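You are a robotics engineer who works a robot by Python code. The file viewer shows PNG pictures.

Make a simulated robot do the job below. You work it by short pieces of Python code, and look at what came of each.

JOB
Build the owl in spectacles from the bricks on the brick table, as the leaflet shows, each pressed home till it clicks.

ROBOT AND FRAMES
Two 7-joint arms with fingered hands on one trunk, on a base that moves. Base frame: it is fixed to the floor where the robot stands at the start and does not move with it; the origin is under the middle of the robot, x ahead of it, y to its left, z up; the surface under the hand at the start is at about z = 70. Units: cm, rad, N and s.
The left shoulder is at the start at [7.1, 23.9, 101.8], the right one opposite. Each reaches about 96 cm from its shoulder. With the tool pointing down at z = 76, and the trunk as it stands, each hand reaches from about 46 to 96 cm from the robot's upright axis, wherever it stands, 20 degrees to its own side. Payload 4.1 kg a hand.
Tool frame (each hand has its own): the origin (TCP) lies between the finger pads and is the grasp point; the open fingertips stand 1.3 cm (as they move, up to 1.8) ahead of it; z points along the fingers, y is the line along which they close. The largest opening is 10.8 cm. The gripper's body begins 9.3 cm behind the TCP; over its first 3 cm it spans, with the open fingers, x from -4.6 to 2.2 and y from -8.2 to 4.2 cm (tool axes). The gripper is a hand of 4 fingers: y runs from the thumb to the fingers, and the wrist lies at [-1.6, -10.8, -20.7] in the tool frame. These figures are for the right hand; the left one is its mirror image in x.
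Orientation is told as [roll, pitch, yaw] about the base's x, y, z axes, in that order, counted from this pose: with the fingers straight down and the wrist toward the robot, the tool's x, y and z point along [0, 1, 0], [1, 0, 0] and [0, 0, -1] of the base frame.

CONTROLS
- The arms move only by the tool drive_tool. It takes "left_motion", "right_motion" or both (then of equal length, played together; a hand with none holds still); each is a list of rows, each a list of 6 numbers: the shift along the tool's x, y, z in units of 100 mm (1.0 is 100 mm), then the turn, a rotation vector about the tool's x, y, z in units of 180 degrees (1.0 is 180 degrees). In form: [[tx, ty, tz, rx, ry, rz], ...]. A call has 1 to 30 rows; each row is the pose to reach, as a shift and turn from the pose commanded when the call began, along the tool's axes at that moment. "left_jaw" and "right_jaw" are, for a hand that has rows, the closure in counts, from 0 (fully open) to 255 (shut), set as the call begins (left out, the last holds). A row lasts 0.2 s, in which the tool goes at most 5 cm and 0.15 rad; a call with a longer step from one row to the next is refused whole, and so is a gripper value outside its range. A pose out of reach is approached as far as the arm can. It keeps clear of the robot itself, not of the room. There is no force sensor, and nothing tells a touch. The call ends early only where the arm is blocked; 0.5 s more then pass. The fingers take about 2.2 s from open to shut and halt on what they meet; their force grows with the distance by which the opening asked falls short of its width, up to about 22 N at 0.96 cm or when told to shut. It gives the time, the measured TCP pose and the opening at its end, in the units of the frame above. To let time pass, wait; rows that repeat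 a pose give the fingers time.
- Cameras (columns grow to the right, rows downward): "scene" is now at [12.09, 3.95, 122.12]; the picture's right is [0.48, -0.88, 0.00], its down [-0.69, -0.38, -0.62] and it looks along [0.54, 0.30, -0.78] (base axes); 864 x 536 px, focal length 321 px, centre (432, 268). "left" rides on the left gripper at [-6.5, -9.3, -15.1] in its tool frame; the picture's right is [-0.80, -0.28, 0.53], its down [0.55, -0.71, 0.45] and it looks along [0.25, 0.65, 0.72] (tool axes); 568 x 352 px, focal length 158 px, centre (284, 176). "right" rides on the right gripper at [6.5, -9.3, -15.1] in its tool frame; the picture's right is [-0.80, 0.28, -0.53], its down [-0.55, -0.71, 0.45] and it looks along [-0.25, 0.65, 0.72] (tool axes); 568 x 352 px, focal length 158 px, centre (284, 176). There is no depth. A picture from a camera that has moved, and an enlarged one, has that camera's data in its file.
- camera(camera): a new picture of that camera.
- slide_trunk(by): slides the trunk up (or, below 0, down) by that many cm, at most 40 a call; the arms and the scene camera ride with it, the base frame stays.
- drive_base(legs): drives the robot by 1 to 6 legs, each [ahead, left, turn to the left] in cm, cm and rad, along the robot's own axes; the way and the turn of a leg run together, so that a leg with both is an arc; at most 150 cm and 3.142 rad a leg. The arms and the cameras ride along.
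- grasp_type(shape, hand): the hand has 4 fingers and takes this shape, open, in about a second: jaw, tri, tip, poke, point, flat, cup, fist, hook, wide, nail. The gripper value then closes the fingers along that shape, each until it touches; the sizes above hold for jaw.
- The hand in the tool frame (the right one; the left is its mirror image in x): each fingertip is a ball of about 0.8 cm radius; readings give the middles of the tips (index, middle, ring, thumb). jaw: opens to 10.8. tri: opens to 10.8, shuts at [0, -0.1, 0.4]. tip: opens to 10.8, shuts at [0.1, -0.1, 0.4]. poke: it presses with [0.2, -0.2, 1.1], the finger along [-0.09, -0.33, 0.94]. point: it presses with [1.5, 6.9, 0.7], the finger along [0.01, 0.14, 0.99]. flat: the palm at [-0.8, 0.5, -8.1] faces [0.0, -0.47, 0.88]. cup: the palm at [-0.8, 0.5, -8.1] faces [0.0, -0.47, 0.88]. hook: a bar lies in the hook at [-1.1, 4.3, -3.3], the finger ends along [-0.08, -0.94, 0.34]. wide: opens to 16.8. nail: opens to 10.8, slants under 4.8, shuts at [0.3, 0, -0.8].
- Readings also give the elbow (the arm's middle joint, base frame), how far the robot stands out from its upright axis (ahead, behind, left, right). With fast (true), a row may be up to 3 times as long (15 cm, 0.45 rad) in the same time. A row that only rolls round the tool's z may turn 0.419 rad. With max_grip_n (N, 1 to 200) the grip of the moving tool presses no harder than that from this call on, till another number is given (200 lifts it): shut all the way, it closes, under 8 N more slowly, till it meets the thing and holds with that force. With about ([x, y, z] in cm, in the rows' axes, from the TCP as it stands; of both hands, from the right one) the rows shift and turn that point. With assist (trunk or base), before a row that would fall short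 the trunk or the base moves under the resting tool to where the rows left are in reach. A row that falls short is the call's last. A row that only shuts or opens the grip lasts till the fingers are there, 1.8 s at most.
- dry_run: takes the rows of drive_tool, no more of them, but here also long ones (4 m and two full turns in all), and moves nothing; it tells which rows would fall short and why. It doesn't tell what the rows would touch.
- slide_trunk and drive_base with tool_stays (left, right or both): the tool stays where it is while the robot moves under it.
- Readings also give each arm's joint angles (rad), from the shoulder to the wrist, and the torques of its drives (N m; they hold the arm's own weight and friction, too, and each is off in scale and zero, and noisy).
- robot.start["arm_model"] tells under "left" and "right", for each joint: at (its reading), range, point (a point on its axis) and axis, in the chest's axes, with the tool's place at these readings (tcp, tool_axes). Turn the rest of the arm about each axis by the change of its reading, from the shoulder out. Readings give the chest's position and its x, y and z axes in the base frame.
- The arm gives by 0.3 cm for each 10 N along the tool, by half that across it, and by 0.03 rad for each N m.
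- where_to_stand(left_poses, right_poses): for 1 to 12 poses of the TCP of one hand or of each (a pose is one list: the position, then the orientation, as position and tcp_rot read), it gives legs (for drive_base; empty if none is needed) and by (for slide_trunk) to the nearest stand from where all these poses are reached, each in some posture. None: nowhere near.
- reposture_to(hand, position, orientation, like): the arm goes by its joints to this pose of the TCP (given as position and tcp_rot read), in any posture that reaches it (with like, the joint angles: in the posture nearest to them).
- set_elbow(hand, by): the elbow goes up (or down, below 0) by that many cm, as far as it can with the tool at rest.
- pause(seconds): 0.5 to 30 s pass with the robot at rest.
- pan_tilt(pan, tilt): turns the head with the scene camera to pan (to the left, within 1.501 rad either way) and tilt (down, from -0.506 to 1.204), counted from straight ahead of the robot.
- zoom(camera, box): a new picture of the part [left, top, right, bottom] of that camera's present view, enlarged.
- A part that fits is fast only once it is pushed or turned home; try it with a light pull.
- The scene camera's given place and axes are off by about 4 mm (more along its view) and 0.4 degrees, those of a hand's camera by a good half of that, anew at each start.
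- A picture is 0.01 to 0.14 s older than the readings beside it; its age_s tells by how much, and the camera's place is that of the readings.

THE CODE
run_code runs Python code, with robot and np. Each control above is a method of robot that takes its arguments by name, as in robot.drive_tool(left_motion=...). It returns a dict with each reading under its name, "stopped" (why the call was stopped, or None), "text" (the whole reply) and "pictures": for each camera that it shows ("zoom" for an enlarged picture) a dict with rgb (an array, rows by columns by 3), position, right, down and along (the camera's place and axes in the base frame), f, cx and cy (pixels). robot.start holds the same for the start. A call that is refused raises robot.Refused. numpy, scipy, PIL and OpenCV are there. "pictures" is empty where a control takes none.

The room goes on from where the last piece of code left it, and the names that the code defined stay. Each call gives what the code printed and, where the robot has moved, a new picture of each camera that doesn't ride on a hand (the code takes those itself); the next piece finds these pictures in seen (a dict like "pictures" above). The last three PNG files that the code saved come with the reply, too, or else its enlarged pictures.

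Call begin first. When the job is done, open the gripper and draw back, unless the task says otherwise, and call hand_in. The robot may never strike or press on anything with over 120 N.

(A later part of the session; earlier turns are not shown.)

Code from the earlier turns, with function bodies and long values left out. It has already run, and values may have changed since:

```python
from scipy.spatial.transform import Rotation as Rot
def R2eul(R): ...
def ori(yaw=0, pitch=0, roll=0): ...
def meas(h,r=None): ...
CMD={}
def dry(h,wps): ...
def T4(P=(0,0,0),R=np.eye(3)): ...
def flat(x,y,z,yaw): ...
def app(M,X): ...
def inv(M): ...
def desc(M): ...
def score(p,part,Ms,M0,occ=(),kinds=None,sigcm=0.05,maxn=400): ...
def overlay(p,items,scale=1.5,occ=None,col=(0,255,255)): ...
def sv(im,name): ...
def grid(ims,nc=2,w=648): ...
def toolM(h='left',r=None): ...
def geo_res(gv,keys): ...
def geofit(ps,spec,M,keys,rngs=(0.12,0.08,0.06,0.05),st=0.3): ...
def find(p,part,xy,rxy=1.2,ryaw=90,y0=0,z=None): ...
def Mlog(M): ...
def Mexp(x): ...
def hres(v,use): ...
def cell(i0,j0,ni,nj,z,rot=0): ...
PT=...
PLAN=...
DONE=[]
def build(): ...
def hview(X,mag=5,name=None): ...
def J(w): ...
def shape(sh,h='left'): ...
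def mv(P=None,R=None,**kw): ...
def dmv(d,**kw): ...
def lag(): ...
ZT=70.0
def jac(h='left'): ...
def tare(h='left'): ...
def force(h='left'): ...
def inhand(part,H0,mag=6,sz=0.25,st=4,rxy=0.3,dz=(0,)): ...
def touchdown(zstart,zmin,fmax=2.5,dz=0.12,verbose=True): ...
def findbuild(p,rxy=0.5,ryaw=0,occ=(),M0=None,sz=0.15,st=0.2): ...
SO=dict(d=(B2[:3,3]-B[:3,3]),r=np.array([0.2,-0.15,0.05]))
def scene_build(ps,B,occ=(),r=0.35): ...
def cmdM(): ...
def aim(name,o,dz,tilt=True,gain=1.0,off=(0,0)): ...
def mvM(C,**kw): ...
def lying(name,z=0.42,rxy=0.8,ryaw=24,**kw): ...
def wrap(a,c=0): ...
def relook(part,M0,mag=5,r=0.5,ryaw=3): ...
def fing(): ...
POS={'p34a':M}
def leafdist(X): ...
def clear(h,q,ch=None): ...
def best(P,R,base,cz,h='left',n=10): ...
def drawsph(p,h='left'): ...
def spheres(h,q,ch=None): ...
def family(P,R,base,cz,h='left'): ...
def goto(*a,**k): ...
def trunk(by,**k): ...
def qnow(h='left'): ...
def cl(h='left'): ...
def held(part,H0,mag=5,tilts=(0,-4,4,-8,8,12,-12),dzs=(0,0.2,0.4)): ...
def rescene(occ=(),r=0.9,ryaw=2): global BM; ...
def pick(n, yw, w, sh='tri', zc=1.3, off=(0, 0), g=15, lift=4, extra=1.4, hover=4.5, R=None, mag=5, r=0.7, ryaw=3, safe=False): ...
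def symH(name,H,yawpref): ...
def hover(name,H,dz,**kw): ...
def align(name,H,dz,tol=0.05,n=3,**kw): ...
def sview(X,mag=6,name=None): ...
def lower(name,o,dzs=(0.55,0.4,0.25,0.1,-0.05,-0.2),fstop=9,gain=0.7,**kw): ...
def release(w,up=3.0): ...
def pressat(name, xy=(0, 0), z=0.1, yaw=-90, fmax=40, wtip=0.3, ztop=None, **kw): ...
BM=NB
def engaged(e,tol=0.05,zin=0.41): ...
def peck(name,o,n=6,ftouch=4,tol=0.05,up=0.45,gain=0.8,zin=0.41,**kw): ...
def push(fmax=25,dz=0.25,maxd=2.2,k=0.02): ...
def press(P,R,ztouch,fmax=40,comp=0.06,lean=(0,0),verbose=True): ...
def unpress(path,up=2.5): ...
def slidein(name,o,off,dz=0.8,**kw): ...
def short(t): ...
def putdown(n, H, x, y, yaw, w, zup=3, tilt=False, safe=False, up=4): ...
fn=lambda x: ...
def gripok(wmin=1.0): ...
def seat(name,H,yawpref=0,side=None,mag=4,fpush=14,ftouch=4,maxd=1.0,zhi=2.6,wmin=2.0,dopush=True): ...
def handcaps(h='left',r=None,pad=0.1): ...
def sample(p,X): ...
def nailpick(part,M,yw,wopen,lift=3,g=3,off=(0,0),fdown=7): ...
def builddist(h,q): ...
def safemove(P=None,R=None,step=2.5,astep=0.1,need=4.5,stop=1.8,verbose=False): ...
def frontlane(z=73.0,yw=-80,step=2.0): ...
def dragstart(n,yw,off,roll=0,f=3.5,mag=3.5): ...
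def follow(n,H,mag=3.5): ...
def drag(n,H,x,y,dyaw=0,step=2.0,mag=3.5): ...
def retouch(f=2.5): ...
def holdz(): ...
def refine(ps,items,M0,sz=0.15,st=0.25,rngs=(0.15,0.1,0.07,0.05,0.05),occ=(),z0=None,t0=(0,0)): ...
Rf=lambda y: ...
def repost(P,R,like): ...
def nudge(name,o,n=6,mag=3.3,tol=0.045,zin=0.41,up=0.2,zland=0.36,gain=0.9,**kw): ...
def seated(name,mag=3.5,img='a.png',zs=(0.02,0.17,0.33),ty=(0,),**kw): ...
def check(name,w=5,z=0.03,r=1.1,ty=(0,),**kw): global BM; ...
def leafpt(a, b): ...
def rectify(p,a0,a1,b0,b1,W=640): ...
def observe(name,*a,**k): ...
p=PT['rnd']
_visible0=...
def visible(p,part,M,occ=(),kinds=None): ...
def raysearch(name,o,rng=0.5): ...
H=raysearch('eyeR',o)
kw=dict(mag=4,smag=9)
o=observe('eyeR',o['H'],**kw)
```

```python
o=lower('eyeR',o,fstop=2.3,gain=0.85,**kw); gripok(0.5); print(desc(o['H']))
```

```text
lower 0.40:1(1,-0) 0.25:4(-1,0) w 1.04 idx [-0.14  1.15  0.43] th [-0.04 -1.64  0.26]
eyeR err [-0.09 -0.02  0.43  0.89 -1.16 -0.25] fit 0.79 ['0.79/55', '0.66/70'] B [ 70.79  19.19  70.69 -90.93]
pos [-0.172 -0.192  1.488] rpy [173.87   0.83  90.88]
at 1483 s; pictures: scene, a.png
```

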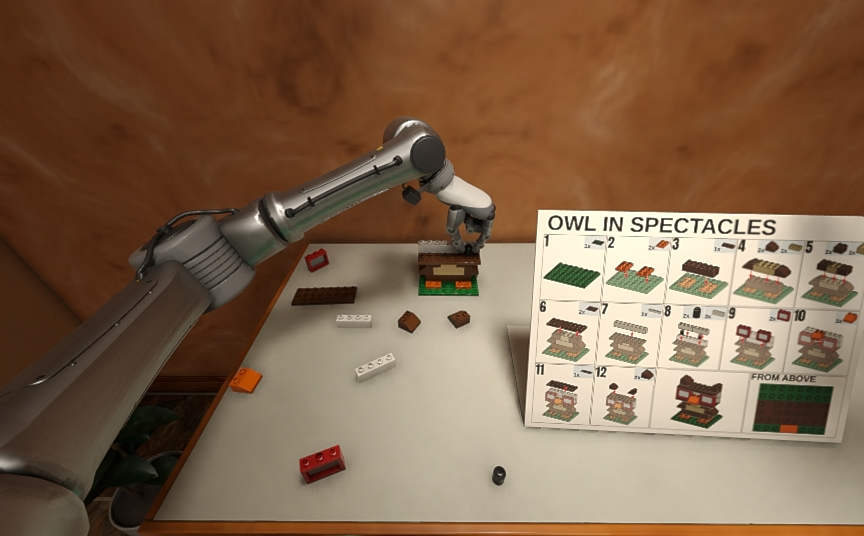

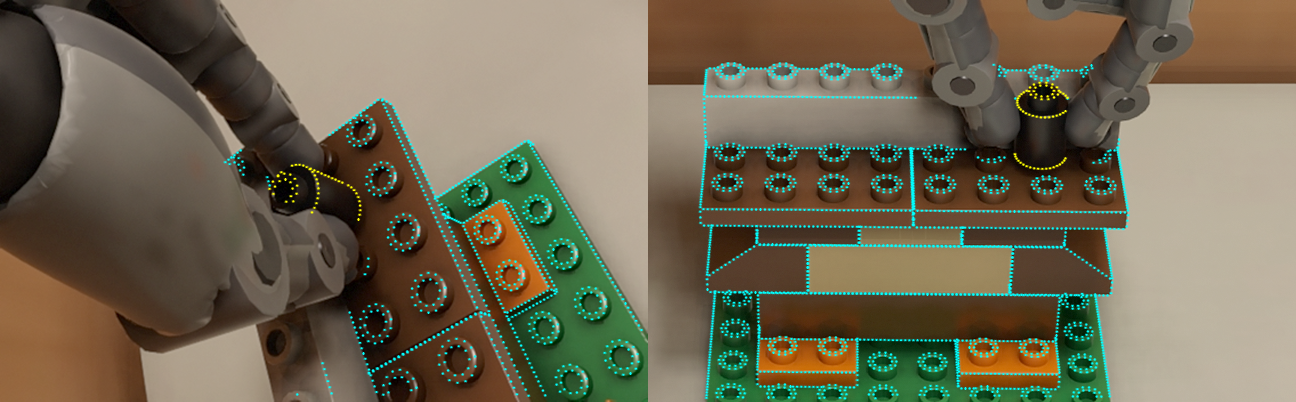

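```python
o=peck('eyeR',o,n=4,ftouch=2.5,up=0.3,**kw); gripok(0.5); print(o['ok'],desc(o['H']),fing())
```

```text
peck [ 0.3 -0.5  0.1]
eyeR err [ 0.06 -0.04  0.4   0.96 -1.32 -0.34] fit 0.78 ['0.76/52', '0.55/69'] B [ 70.89  19.13  70.7  -90.64]
  peck [ 1.1 -1.4  2.7]
eyeR err [-0.12 -0.06  0.44  1.87 -2.13 -0.29] fit 0.8 ['0.77/56', '0.66/71'] B [ 70.96  19.12  70.7  -90.57]
  peck [ 0.2 -0.4  2.5]
eyeR err [ 0.02 -0.05  0.37  2.87 -1.86 -0.46] fit 0.78 ['0.67/56', '0.64/70'] B [ 71.02  18.99  70.76 -90.28]
  peck [ 0.9 -0.8  1.6]
eyeR err [ 0.11 -0.09  0.42  3.33 -0.03 -0.24] fit 0.76 ['0.65/52', '0.63/68'] B [ 71.08  18.98  70.72 -90.08]
False pos [-0.116 -0.142  1.489] rpy [176.34  -0.38  90.29] w 1.08 idx [-0.09  1.16  0.37] th [-0.05 -1.53  0.25]
at 1490 s; pictures: scene, a.png
```

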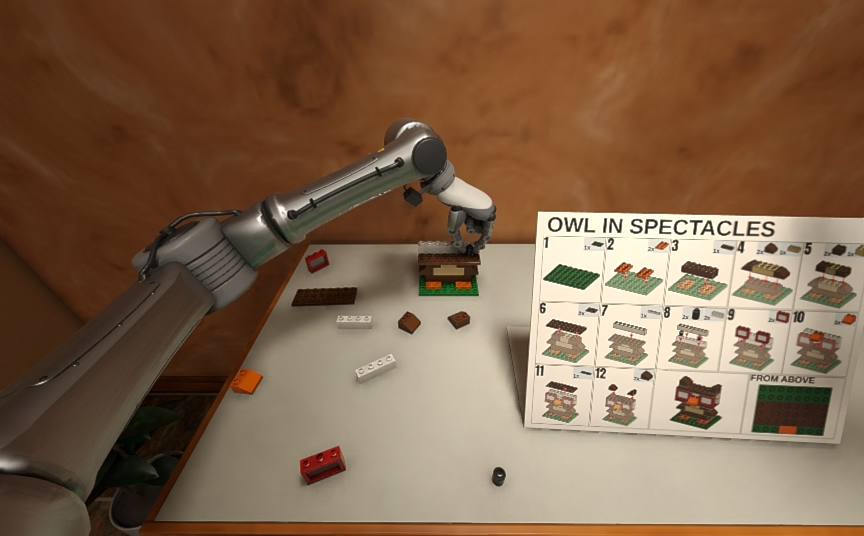

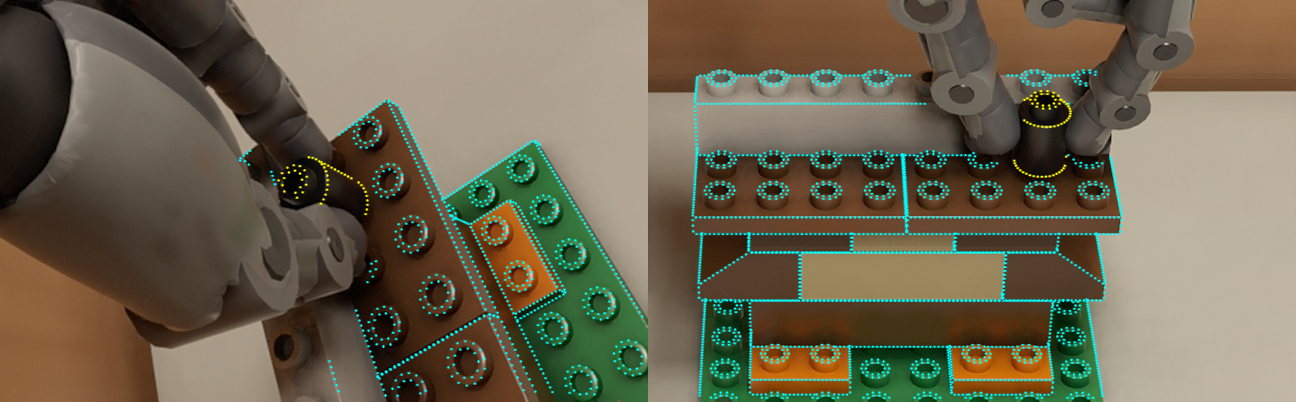

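```python
def rollby(deg,at=0.35):
    C=cmdM(); ax=C[:3,1]; c=app(C,(0,0,at)); Rr=Rot.from_rotvec(np.radians(deg)*ax).as_matrix(); return T4(c,Rr)@T4(-c)@C
dmv((-0.1,0,0.4),step=0.3)
C=rollby(3); print(np.degrees(R2eul(cmdM()[:3,:3])),np.degrees(R2eul(C[:3,:3])),cmdM()[:3,2],C[:3,2])
if C[0,2]<cmdM()[0,2]: C=rollby(-3)
mvM(C,hold=1); tare()
o=observe('eyeR',o['H'],**kw)
mvM(aim('eyeR',o,0.6,tilt=False,gain=0.7),step=0.3,hold=1); o=observe('eyeR',o['H'],**kw); print(desc(o['H']))
```

```text
[  6.918  -0.62  -90.129] [  9.918  -0.62  -90.129] [ 0.12  -0.011 -0.993] [ 0.172 -0.011 -0.985]
eyeR err [-0.04 -0.09  0.76  5.51  0.    0.16] fit 0.78 ['0.70/55', '0.61/67'] B [ 71.04  19.04  70.73 -90.37]
eyeR err [-0.08  0.02  0.5   4.68 -0.34 -0.16] fit 0.78 ['0.82/58', '0.64/68'] B [ 71.05  18.91  70.67 -90.31]
pos [-0.157 -0.149  1.525] rpy [175.02   0.14  90.45]
at 1492 s; pictures: scene, a.png
```

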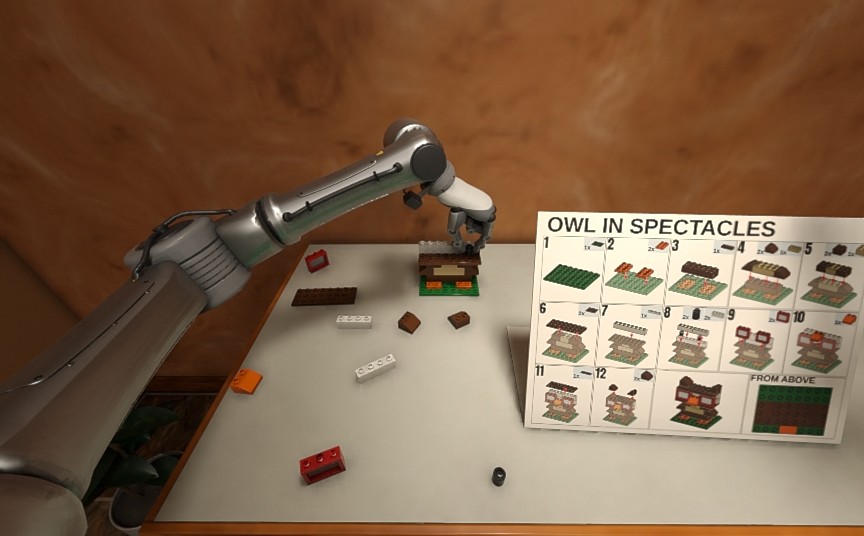

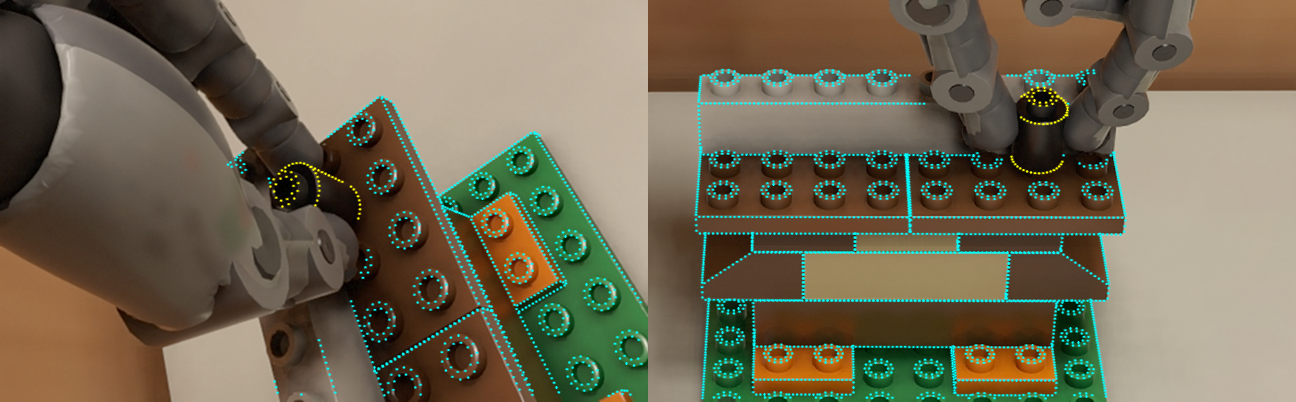

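```python
mvM(aim('eyeR',o,0.28,tilt=False,gain=0.7),step=0.15); print(force().round(1)); o=observe('eyeR',o['H'],**kw)
o=peck('eyeR',o,n=3,ftouch=2.5,up=0.2,gain=0.55,**kw); gripok(0.5); print(o['ok'],desc(o['H']),fing())
```

```text
[0.9 0.3 0.8]
eyeR err [-0.   -0.06  0.36  6.14  0.7  -0.03] fit 0.77 ['0.59/56', '0.75/69'] B [ 71.1   18.89  70.73 -90.3 ]
  peck [ 0.5 -0.4  0.1]
eyeR err [ 0.01  0.01  0.41  3.81 -0.09 -0.06] fit 0.78 ['0.78/60', '0.63/74'] B [ 70.94  18.86  70.69 -90.45]
True pos [-0.172 -0.142  1.537] rpy [174.14  -0.12  90.64] w 0.88 idx [-0.12  1.22  0.53] th [ 0.07 -1.57  0.43]
at 1494 s; pictures: scene, a.png
```

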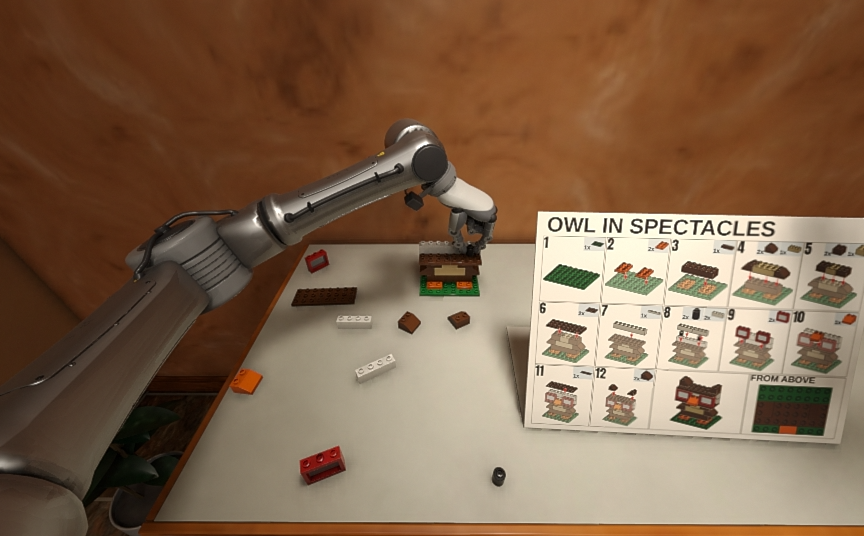

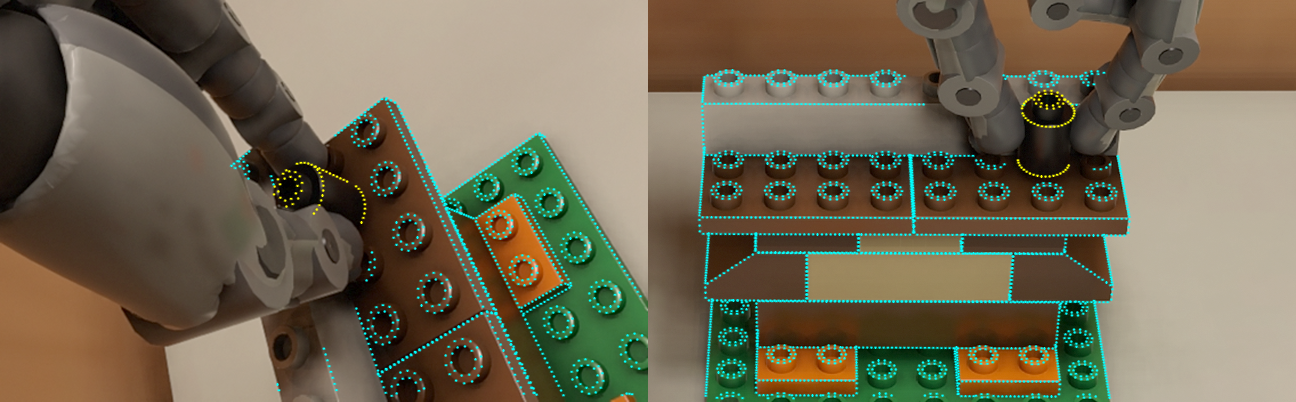

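```python
for k in range(4):
    dmv((0.015,0,-0.15)); F=force(); print(F.round(1),fing())
    if F[2]>5: break
o=observe('eyeR',o['H'],sp=(0.2,4),**kw); print(desc(o['H']))
```

```text
[ 0.2 -0.4  2.6] w 0.95 idx [-0.12  1.22  0.53] th [ 0.07 -1.5   0.28]
[ 0.9 -0.1  3.8] w 0.93 idx [-0.12  1.22  0.53] th [ 0.07 -1.5   0.28]
[-0.6 -0.1  6.1] w 0.93 idx [-0.12  1.22  0.53] th [ 0.07 -1.5   0.28]
eyeR err [ 0.02 -0.    0.22  3.97  0.28 -0.16] fit 0.78 ['0.75/58', '0.70/68'] B [ 70.97  18.89  70.71 -90.3 ]
pos [-0.16  -0.131  1.497] rpy [174.1   -0.54  90.67]
at 1496 s; pictures: scene, a.png
```

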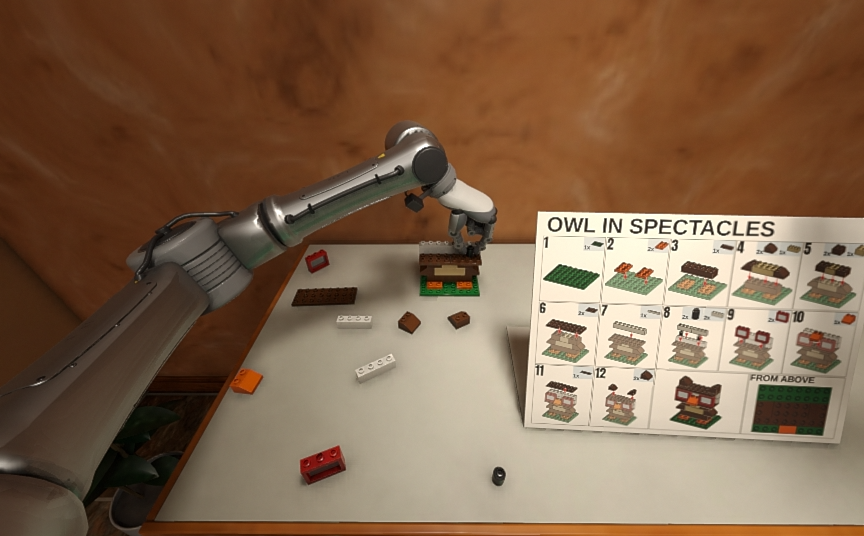

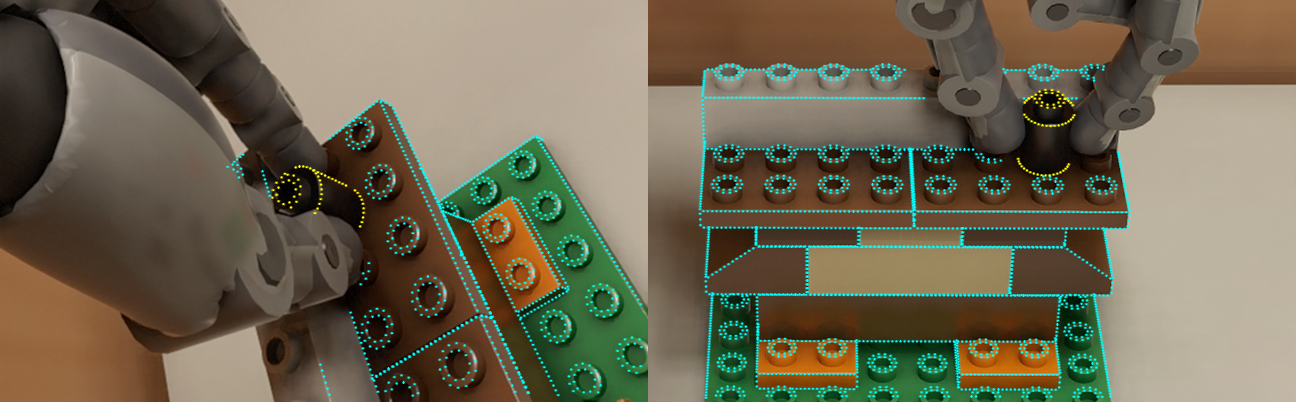

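```python
F=force()[2]; dmv((0,0,0.2),step=0.2)
mv(jaw=J(2.6),hold=3); dmv((-0.3,0,1.0),step=0.5); dmv((0,0,2.5),step=1)
o=observe('eyeR',M=o['Mr'],sp=(0.2,4),search=0,**kw)
pressat('eyeR',(0,0),z=0.2,yaw=-90,fmax=20,wtip=0.0)
o=check('eyeR',mag=4,smag=9)
```

```text
eyeR err [-0.01  0.01  0.22  4.3   0.85  0.06] fit 0.82 ['0.76/89', '0.78/94'] B [ 71.05  18.96  70.77 -90.1 ]
press -0.3/-0.25/3(0,-1) -0.9/-0.41/13(0,-1) -1.2/-0.45/18(2,-3)
eyeR err [0.01 0.03 0.01 1.24 0.02 0.01] fit 0.82 ['0.72/102', '0.88/89'] B [ 71.23  18.91  70.82 -89.93]
at 1512 s; pictures: scene, a.png
```

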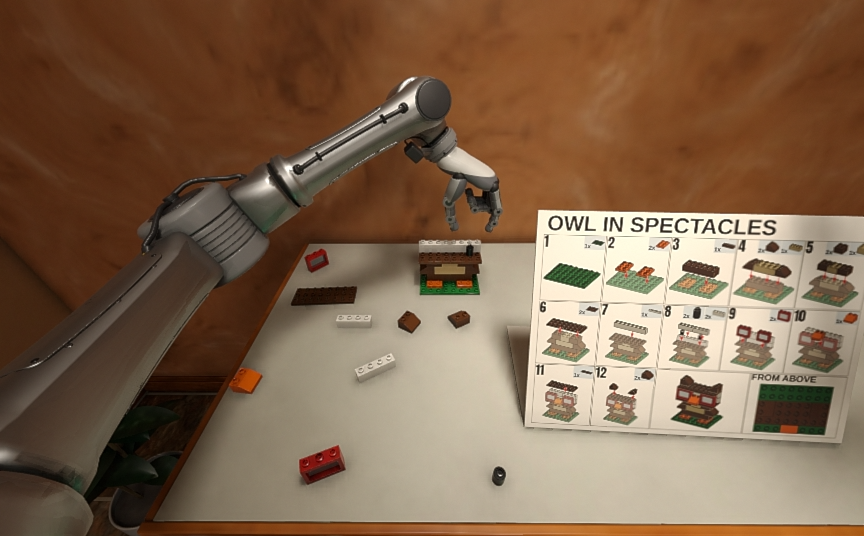

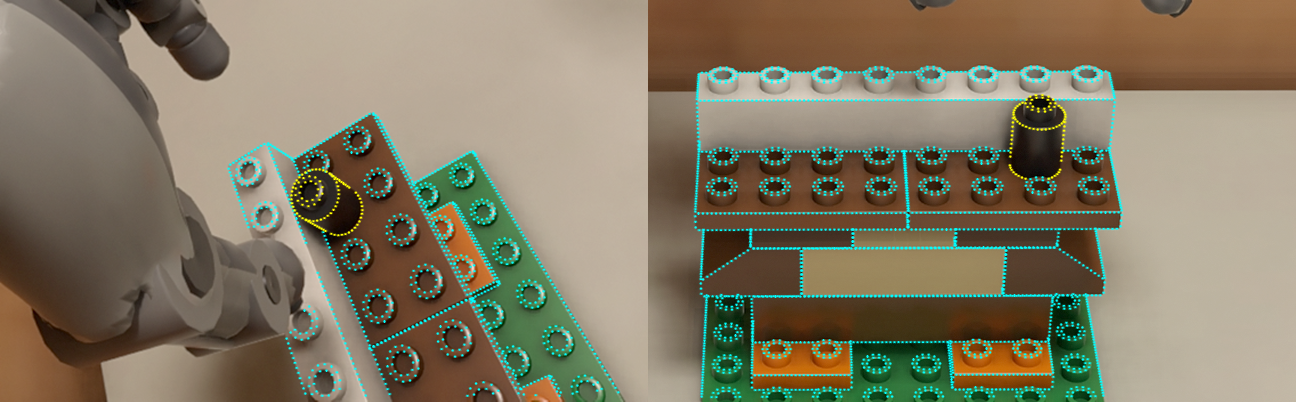

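```python
DONE.append('eyeR')
safemove((62,25,88),ori(-90,0,0),need=3)
r=goto(-9,22.1); print(cl(),qnow().round(2),CMD['left'][0])
```

```text
safemove ok: least leaflet 11.7 wall 9.2 q [ 1.35  0.76 -0.74  1.8   1.79 -1.41 -0.26]
base T [-9.36  22.684  0.002]
{'leaf': (np.float64(11.0), 'hand'), 'wall': np.float64(26.7), 'table': np.float64(12.9)} [ 1.35  0.76 -0.74  1.8   1.79 -1.41 -0.26] [51.193 24.896 87.95 ]
at 1519 s; pictures: scene
```

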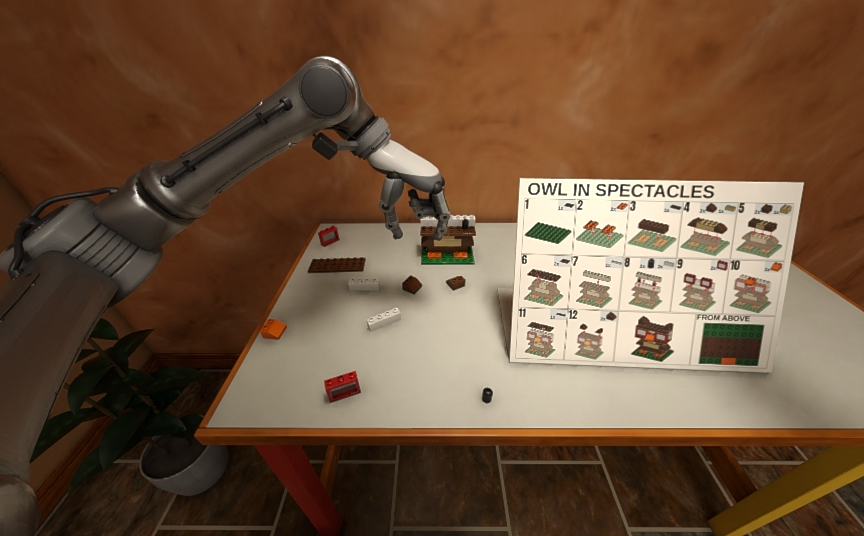

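```python
print(dry('left',[((34,20,82),ori(-90,0,6)),((32.1,14.1,76.2),ori(-90,0,6)),((32.1,14.1,71.6),ori(-90,0,6))])[:600])
safemove((34,20,82),ori(-90,0,6),need=3)
POS['blka']=flat(32.22,14.1,ZT,-90)
H=pick('blka',-90,1.56,sh='tip',zc=1.3,off=(0,-0.22),g=4,lift=0,extra=1.6,R=lambda y:ori(y,0,6),mag=6,safe=True)
print(cl(),qnow().round(2))
```

```text
every row is in reach
left fingertips at the last pose, as now bent (base frame): [[27.2, 20.1, 71.2], [26.4, 23.7, 76.7], [27.9, 24.5, 77.8], [25.5, 26.5, 71.3]]
safemove ok: least leaflet 10.4 wall 29.2 q [ 1.23  0.76 -0.85  2.44  1.42 -1.29  0.28]
safemove ok: least leaflet 9.7 wall 46.7 q [ 1.19  0.58 -1.03  2.41  1.15 -1.29  0.39]
found pos [32.22  14.142 69.99 ] rpy [  0.   0. -90.] 0.81 {'leaf': (np.float64(9.7), 'hand'), 'wall': np.float64(46.7), 'table': np.float64(3.7)}
shut w 1.20 idx [-0.12  1.42  0.35] th [ 0.06 -1.33  0.26] [ 0.6  0.2 -0.1]
H pos [0.159 0.206 1.643] rpy [174.58  -0.01  92.23] 0.74
{'leaf': (np.float64(7.9), 'hand'), 'wall': np.float64(47.7), 'table': np.float64(0.3)} [ 1.11  0.56 -1.11  2.4   1.03 -1.26  0.36]
at 1532 s; pictures: scene, a.png
```

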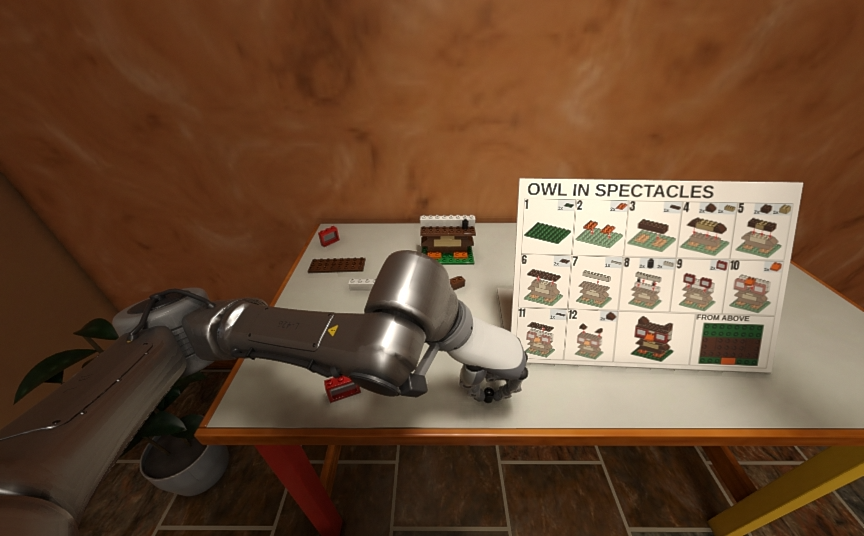

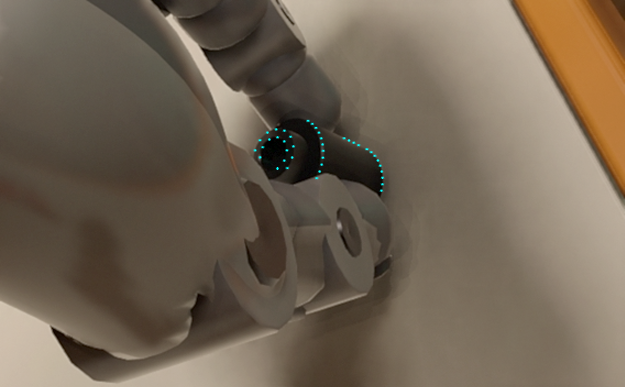

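```python
part=PT['rnd']
dmv((0,0,0.8),step=0.8); H,Mw,p,info=inhand(part,H,mag=6,sz=0.05,st=2); print(desc(H),fing())
mv(hold=20); H,Mw,p,info=inhand(part,H,mag=6,sz=0.05,st=2); print(desc(H),fing())
ps=sview(Mw[:3,3]+SO['d']+[0,0,1],8)
sv(grid([overlay(p,[(part,Mw)],1.1),overlay(ps,[(part,T4(SO['d'])@Mw)],0.72)]),'a.png')
```

```text
pos [0.164 0.193 1.643] rpy [174.78  -0.37  92.26] w 1.20 idx [-0.12  1.42  0.35] th [ 0.06 -1.33  0.26]
pos [0.165 0.188 1.643] rpy [174.81  -0.41  94.28] w 1.20 idx [-0.12  1.42  0.35] th [ 0.06 -1.33  0.26]
at 1537 s; pictures: scene, a.png
```

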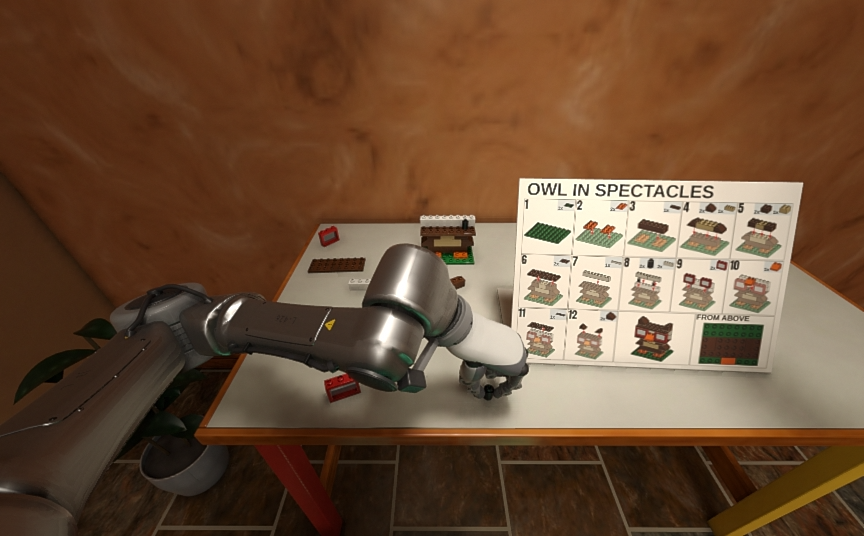

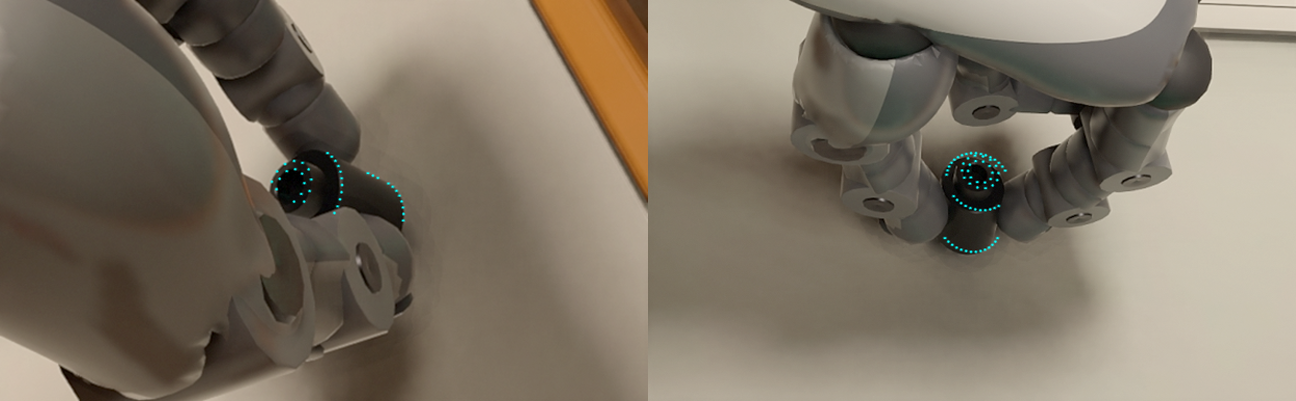

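```python
dmv((0,0,1.5),step=0.8); mv((35,21,74.2),step=1.5); mv((41,21.5,74.5),step=1.5); gripok(0.5); print(cl())
goto(1.9,22.1); gripok(0.5); print(CMD['left'][0],cl(),qnow().round(2))
mv(np.r_[CMD['left'][0][:2],77],ori(-90,0,6),step=1.5); mv((63,23,78),step=1.8); gripok(0.5)
H=symH('eyeL',H,-90)
C=BM@T4((0,-2.5,2.8))@PLAN['eyeL'][1]@inv(H); print(desc(C))
mv(np.r_[CMD['left'][0][:2],C[2,3]],step=1.8); mvM(C,step=1.5); gripok(0.5)
rescene(occ=[(part,toolM()@H)])
C=BM@T4((0,-0.5,2.6))@PLAN['eyeL'][1]@inv(H); mvM(C,step=1.2,hold=1); print(cl(),fing())
o=observe('eyeL',H,**kw); H=raysearch('eyeL',o); o=observe('eyeL',H,**kw); print(desc(o['H']))
```

```text
{'leaf': (np.float64(8.4), 'hand'), 'wall': np.float64(39.1), 'table': np.float64(5.3)}
base T [ 1.475 21.511 -0.003]
[51.867 20.548 74.26 ] {'leaf': (np.float64(6.7), 'hand'), 'wall': np.float64(28.3), 'table': np.float64(5.2)} [ 1.13  0.78 -0.97  2.26  1.34 -1.17  0.03]
pos [67.612 23.117 82.099] rpy [179.21  -5.14   0.07]
build [ 71.2   18.81  70.61  -0.11   0.21 -89.82] 0.64 scene off [ 0.11 -0.07  0.49] 0.74
{'leaf': (np.float64(15.8), 'hand'), 'wall': np.float64(10.7), 'table': np.float64(10.8)} w 1.07 idx [-0.12  1.42  0.35] th [ 0.01 -1.24  0.29]
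eyeL err [-0.16 -0.66  2.79 -1.07 -1.37 -0.17] fit 0.73 ['0.75/38', '0.60/63'] B [ 71.17  18.9   70.64 -89.95]
ray -1.1102230246251565e-16 [-0.02 -0.02 -0.01  0.    0.03  0.07  0.14  0.22  0.32  0.38  0.38  0.33  0.25  0.17  0.1   0.04 -0.01 -0.04 -0.06 -0.08 -0.09]
eyeL err [-0.16 -0.68  2.8  -1.22 -2.29 -0.01] fit 0.73 ['0.68/39', '0.78/62'] B [ 71.17  18.9   70.64 -89.94]
pos [0.129 0.15  1.603] rpy [173.61   1.55  89.62]
at 1548 s; pictures: scene, a.png
```

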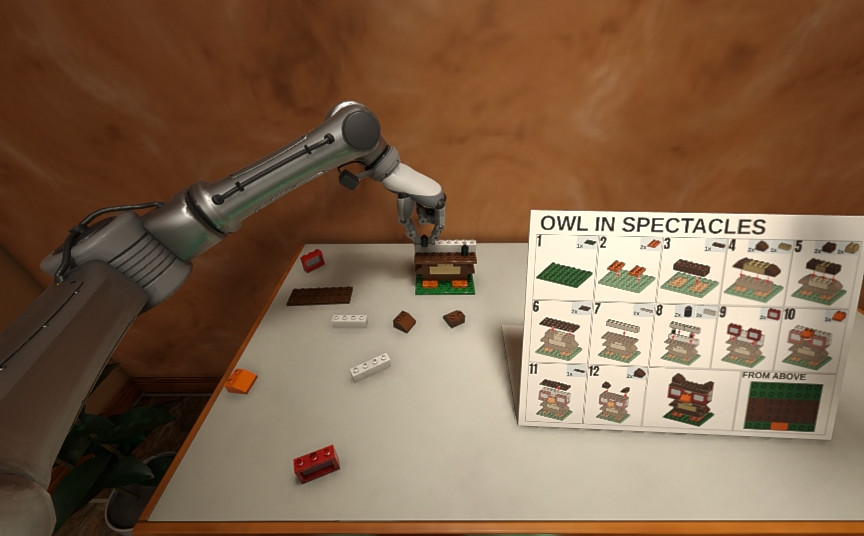

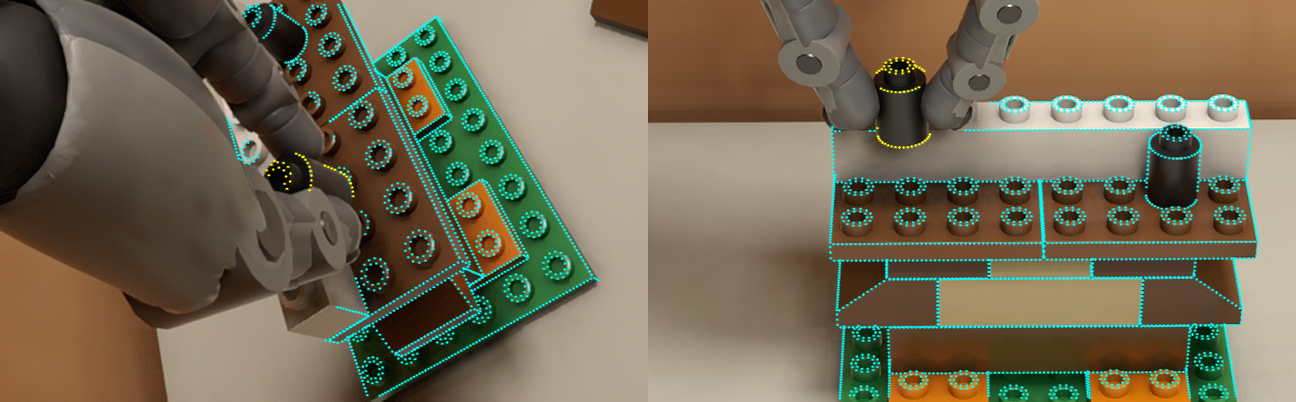

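```python
o=slidein('eyeL',o,(0,-0.3),dz=0.8,**kw); gripok(0.5)
tare(); mvM(aim('eyeL',o,0.65,gain=0.9),step=0.3,hold=1); print(force().round(1),fing())
o=observe('eyeL',o['H'],**kw); print(desc(o['H']))
o=lower('eyeL',o,fstop=2.0,gain=0.7,**kw); gripok(0.5)
o=peck('eyeL',o,n=4,ftouch=2.5,up=0.2,gain=0.55,**kw); gripok(0.5); print(o['ok'],desc(o['H']),fing())
```

```text
slid in, F [ 0.5 -0.4 -0.4]
eyeL err [ 0.1  -0.28  0.69  0.54  2.17  0.24] fit 0.74 ['0.66/39', '0.52/62'] B [ 71.12  18.87  70.73 -89.93]
[-0.1  0.2 -0.2] w 0.86 idx [-0.11  1.5   0.47] th [ 0.02 -1.2   0.28]
eyeL err [0.09 0.03 0.6  0.09 0.4  0.29] fit 0.75 ['0.70/40', '0.66/63'] B [ 71.24  18.93  70.69 -90.23]
pos [0.153 0.19  1.628] rpy [174.22  -1.13  90.5 ]
lower 0.40:2(-1,0) 0.25:4(-0,0) w 0.88 idx [-0.1   1.36  0.53] th [-0.01 -1.23  0.36]
eyeL err [-0.05 -0.04  0.41 -0.06 -0.45 -0.03] fit 0.73 ['0.53/36', '0.71/64'] B [ 71.15  18.97  70.65 -90.19]
  peck [-0.3 -0.4  0.7]
eyeL err [ 0.03 -0.02  0.41  0.6  -0.04 -0.06] fit 0.73 ['0.69/41', '0.64/64'] B [ 71.19  18.89  70.7  -90.19]
True pos [0.173 0.183 1.615] rpy [174.68  -0.72  90.49] w 0.87 idx [-0.11  1.5   0.49] th [-0.01 -1.23  0.36]
at 1554 s; pictures: scene, a.png
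```

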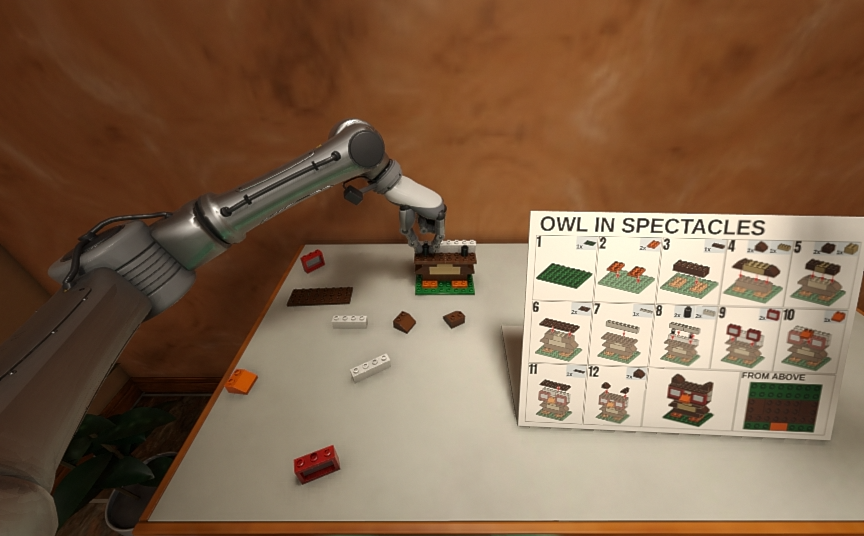

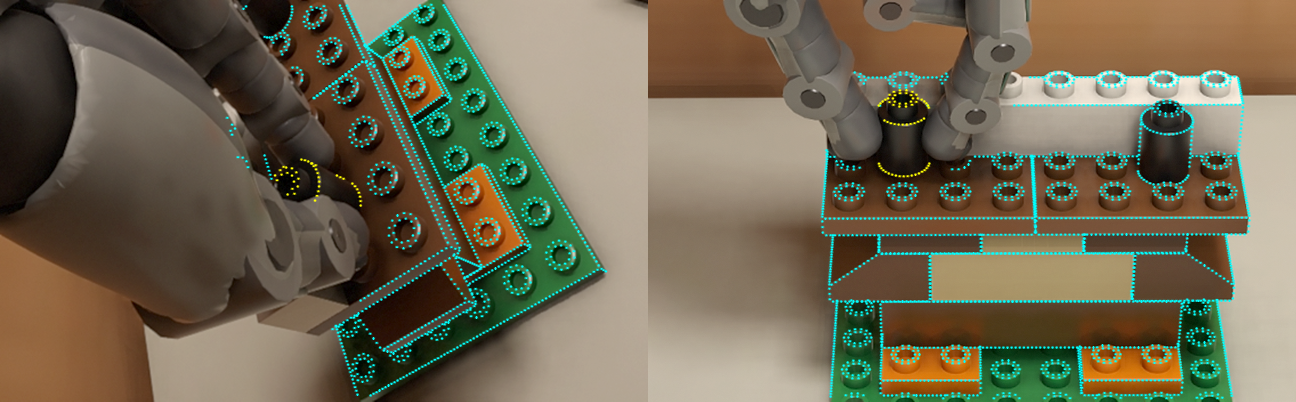

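```python
for k in range(4):
    dmv((0.0,0,-0.15)); F=force(); print(F.round(1),fing())
    if F[2]>5: break
o=observe('eyeL',o['H'],sp=(0.2,4),**kw); print(desc(o['H']))
```

```text
[-0.1 -0.4  1.8] w 0.87 idx [-0.11  1.5   0.49] th [ 0.   -1.24  0.26]
[-0.1  0.8  3.1] w 0.86 idx [-0.11  1.42  0.48] th [-0.05 -1.31  0.32]
[-0.6  0.6  6.8] w 0.67 idx [-0.11  1.42  0.48] th [-0.02 -1.33  0.45]
eyeL err [0.01 0.01 0.22 1.24 0.68 0.  ] fit 0.75 ['0.73/42', '0.74/67'] B [ 71.19  18.92  70.72 -90.24]
pos [0.182 0.073 1.578] rpy [175.25  -1.41  90.61]
at 1555 s; pictures: scene, a.png
```

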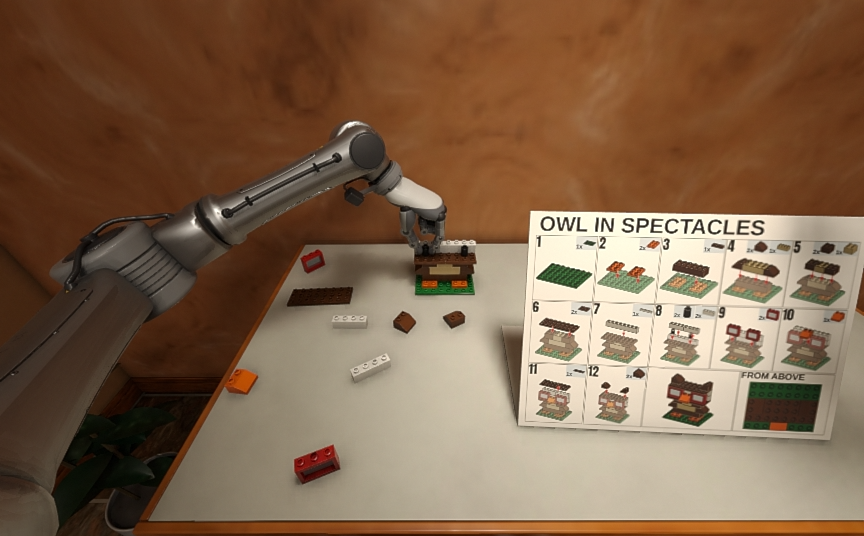

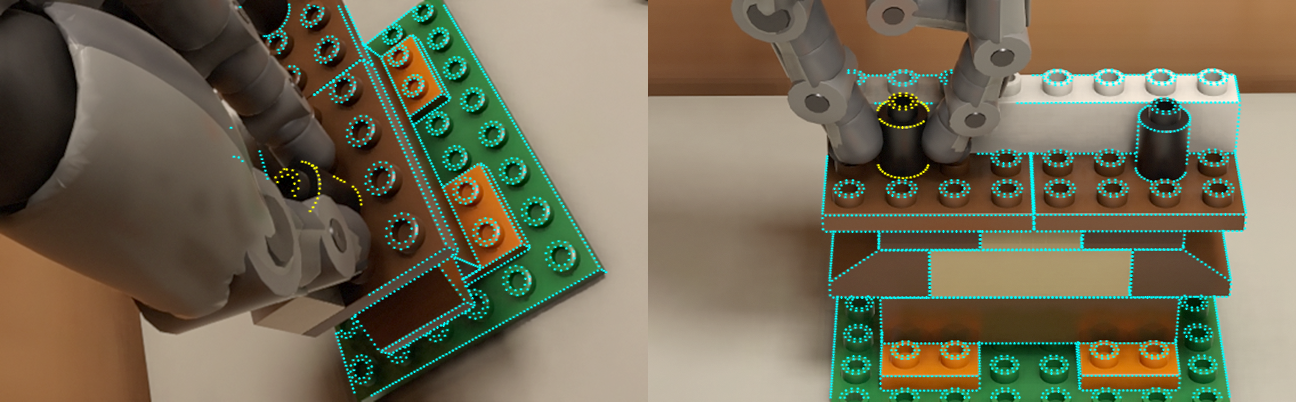

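```python
dmv((0,0,0.2),step=0.2)
mv(jaw=J(2.6),hold=3); dmv((-0.3,0,1.0),step=0.5); dmv((0,0,2.5),step=1)
o=observe('eyeL',M=o['Mr'],sp=(0.2,4),search=0,**kw)
pressat('eyeL',(0,0),z=0.2,yaw=-90,fmax=22,wtip=0.0)
o=check('eyeL',mag=4,smag=9)
```

```text
eyeL err [-0.02  0.03  0.18  1.53  1.15  0.04] fit 0.73 ['0.56/66', '0.81/94'] B [ 71.24  18.89  70.65 -90.31]
press -0.3/-0.17/2(0,-0) -0.9/-0.31/9(1,-2) -1.4/-0.42/19(4,-3) -1.6/-0.26/23(4,-3)
eyeL err [-0.02  0.03  0.02  1.01  0.2  -0.02] fit 0.76 ['0.74/102', '0.86/89'] B [ 71.22  19.    70.62 -90.3 ]
at 1572 s; pictures: scene, a.png
```

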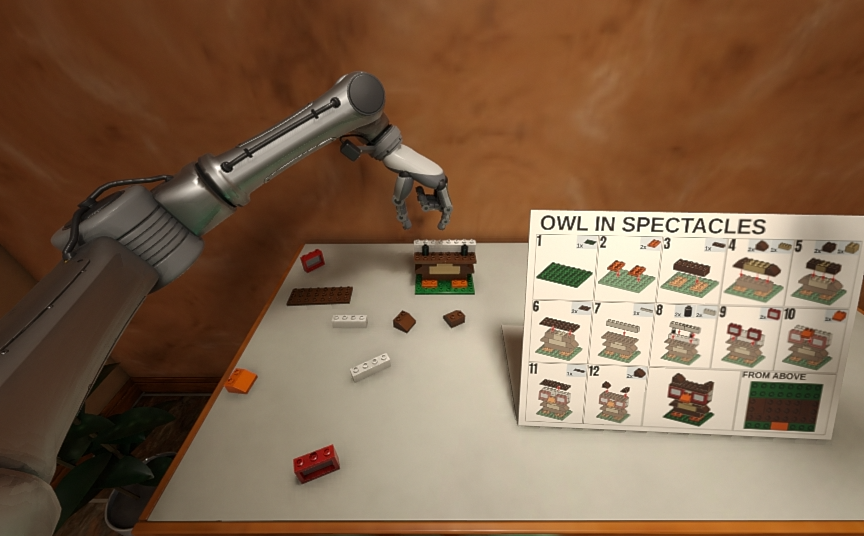

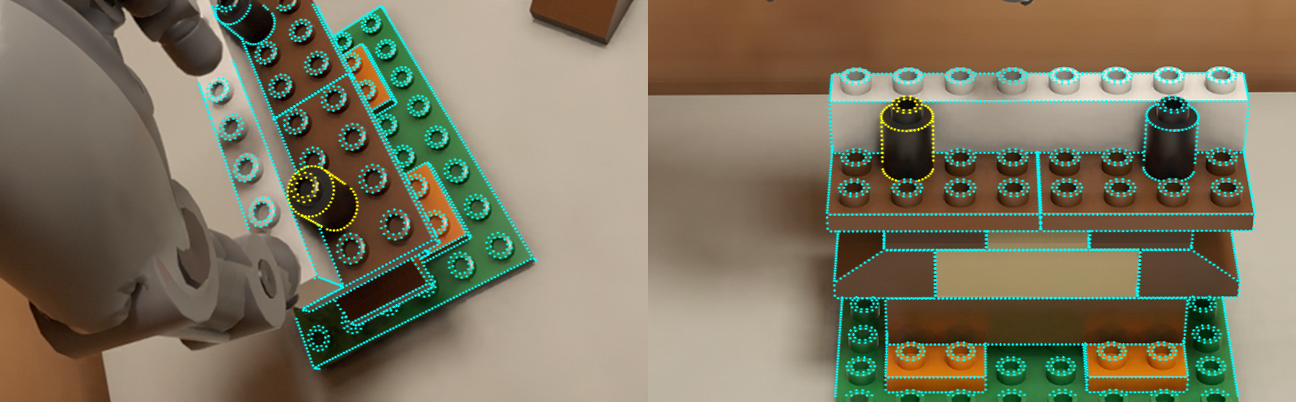

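```python
DONE.append('eyeL')
safemove((64,30,88),ori(-45),need=3); safemove((58,37,82),ori(0),need=3)
H=pick('w14b',-1,1.58,sh='tip',zc=1.2,off=(0.3,0),g=6,lift=2,extra=1.8,mag=4.5)
print(cl(),qnow().round(2))
```

```text
safemove ok: least leaflet 16.9 wall 9.9 q [ 1.35  0.98 -0.89  2.05  1.38 -1.29  0.58]
safemove ok: least leaflet 19.6 wall 19.7 q [ 1.25  1.09 -1.01  2.42  1.01 -1.64  1.53]
found pos [57.826 37.176 69.987] rpy [ 0.01 -0.   89.47] 0.73 {'leaf': (np.float64(19.4), 'hand'), 'wall': np.float64(25.6), 'table': np.float64(7.1)}
shut w 1.17 idx [-0.09  1.2   0.37] th [ 0.05 -1.66  0.32] [ 1.  -0.1 -0.9]
H pos [-0.25  -0.073  1.881] rpy [-179.81    1.19    0.3 ] 0.73
lifted w 1.17 idx [-0.09  1.2   0.37] th [ 0.05 -1.66  0.32] H pos [-0.287 -0.095  1.877] rpy [-179.37    0.62    0.84] 0.88
{'leaf': (np.float64(19.5), 'hand'), 'wall': np.float64(25.5), 'table': np.float64(4.7)} [ 1.08  1.05 -1.1   2.4   0.77 -1.57  1.52]
at 1590 s; pictures: scene, a.png
```

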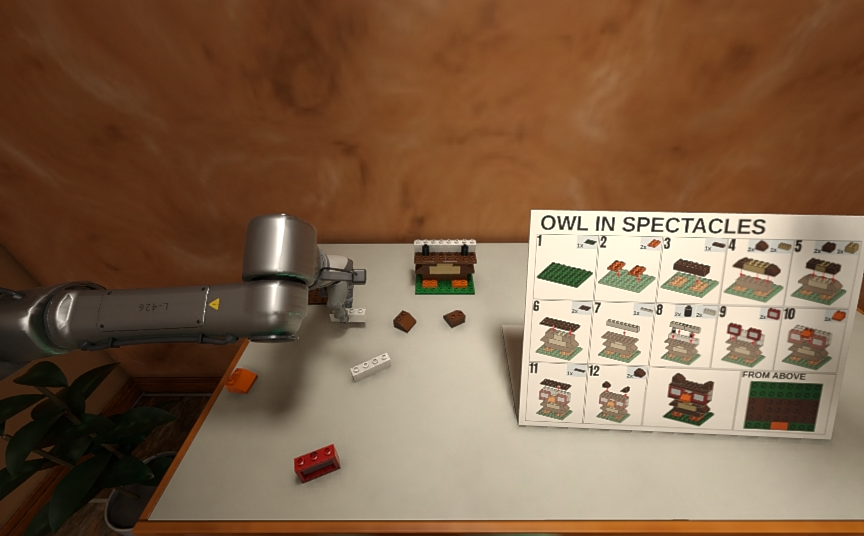

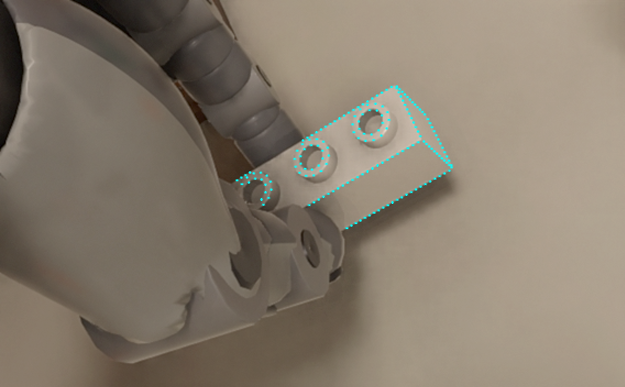

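```python
part=PT['b14']; Mw=toolM()@H
ps=sview(Mw[:3,3]+SO['d']+[0,0,1],9)
sv(overlay(ps,[(part,T4(SO['d'])@Mw)],1.1),'a.png'); print(Mw[:3,3],CMD['left'][0],meas('left')[0])
```

```text
[57.854 37.346 71.874] [58.048 37.506 73.538] [57.957 37.643 73.75 ]
at 1590 s; pictures: a.png
```

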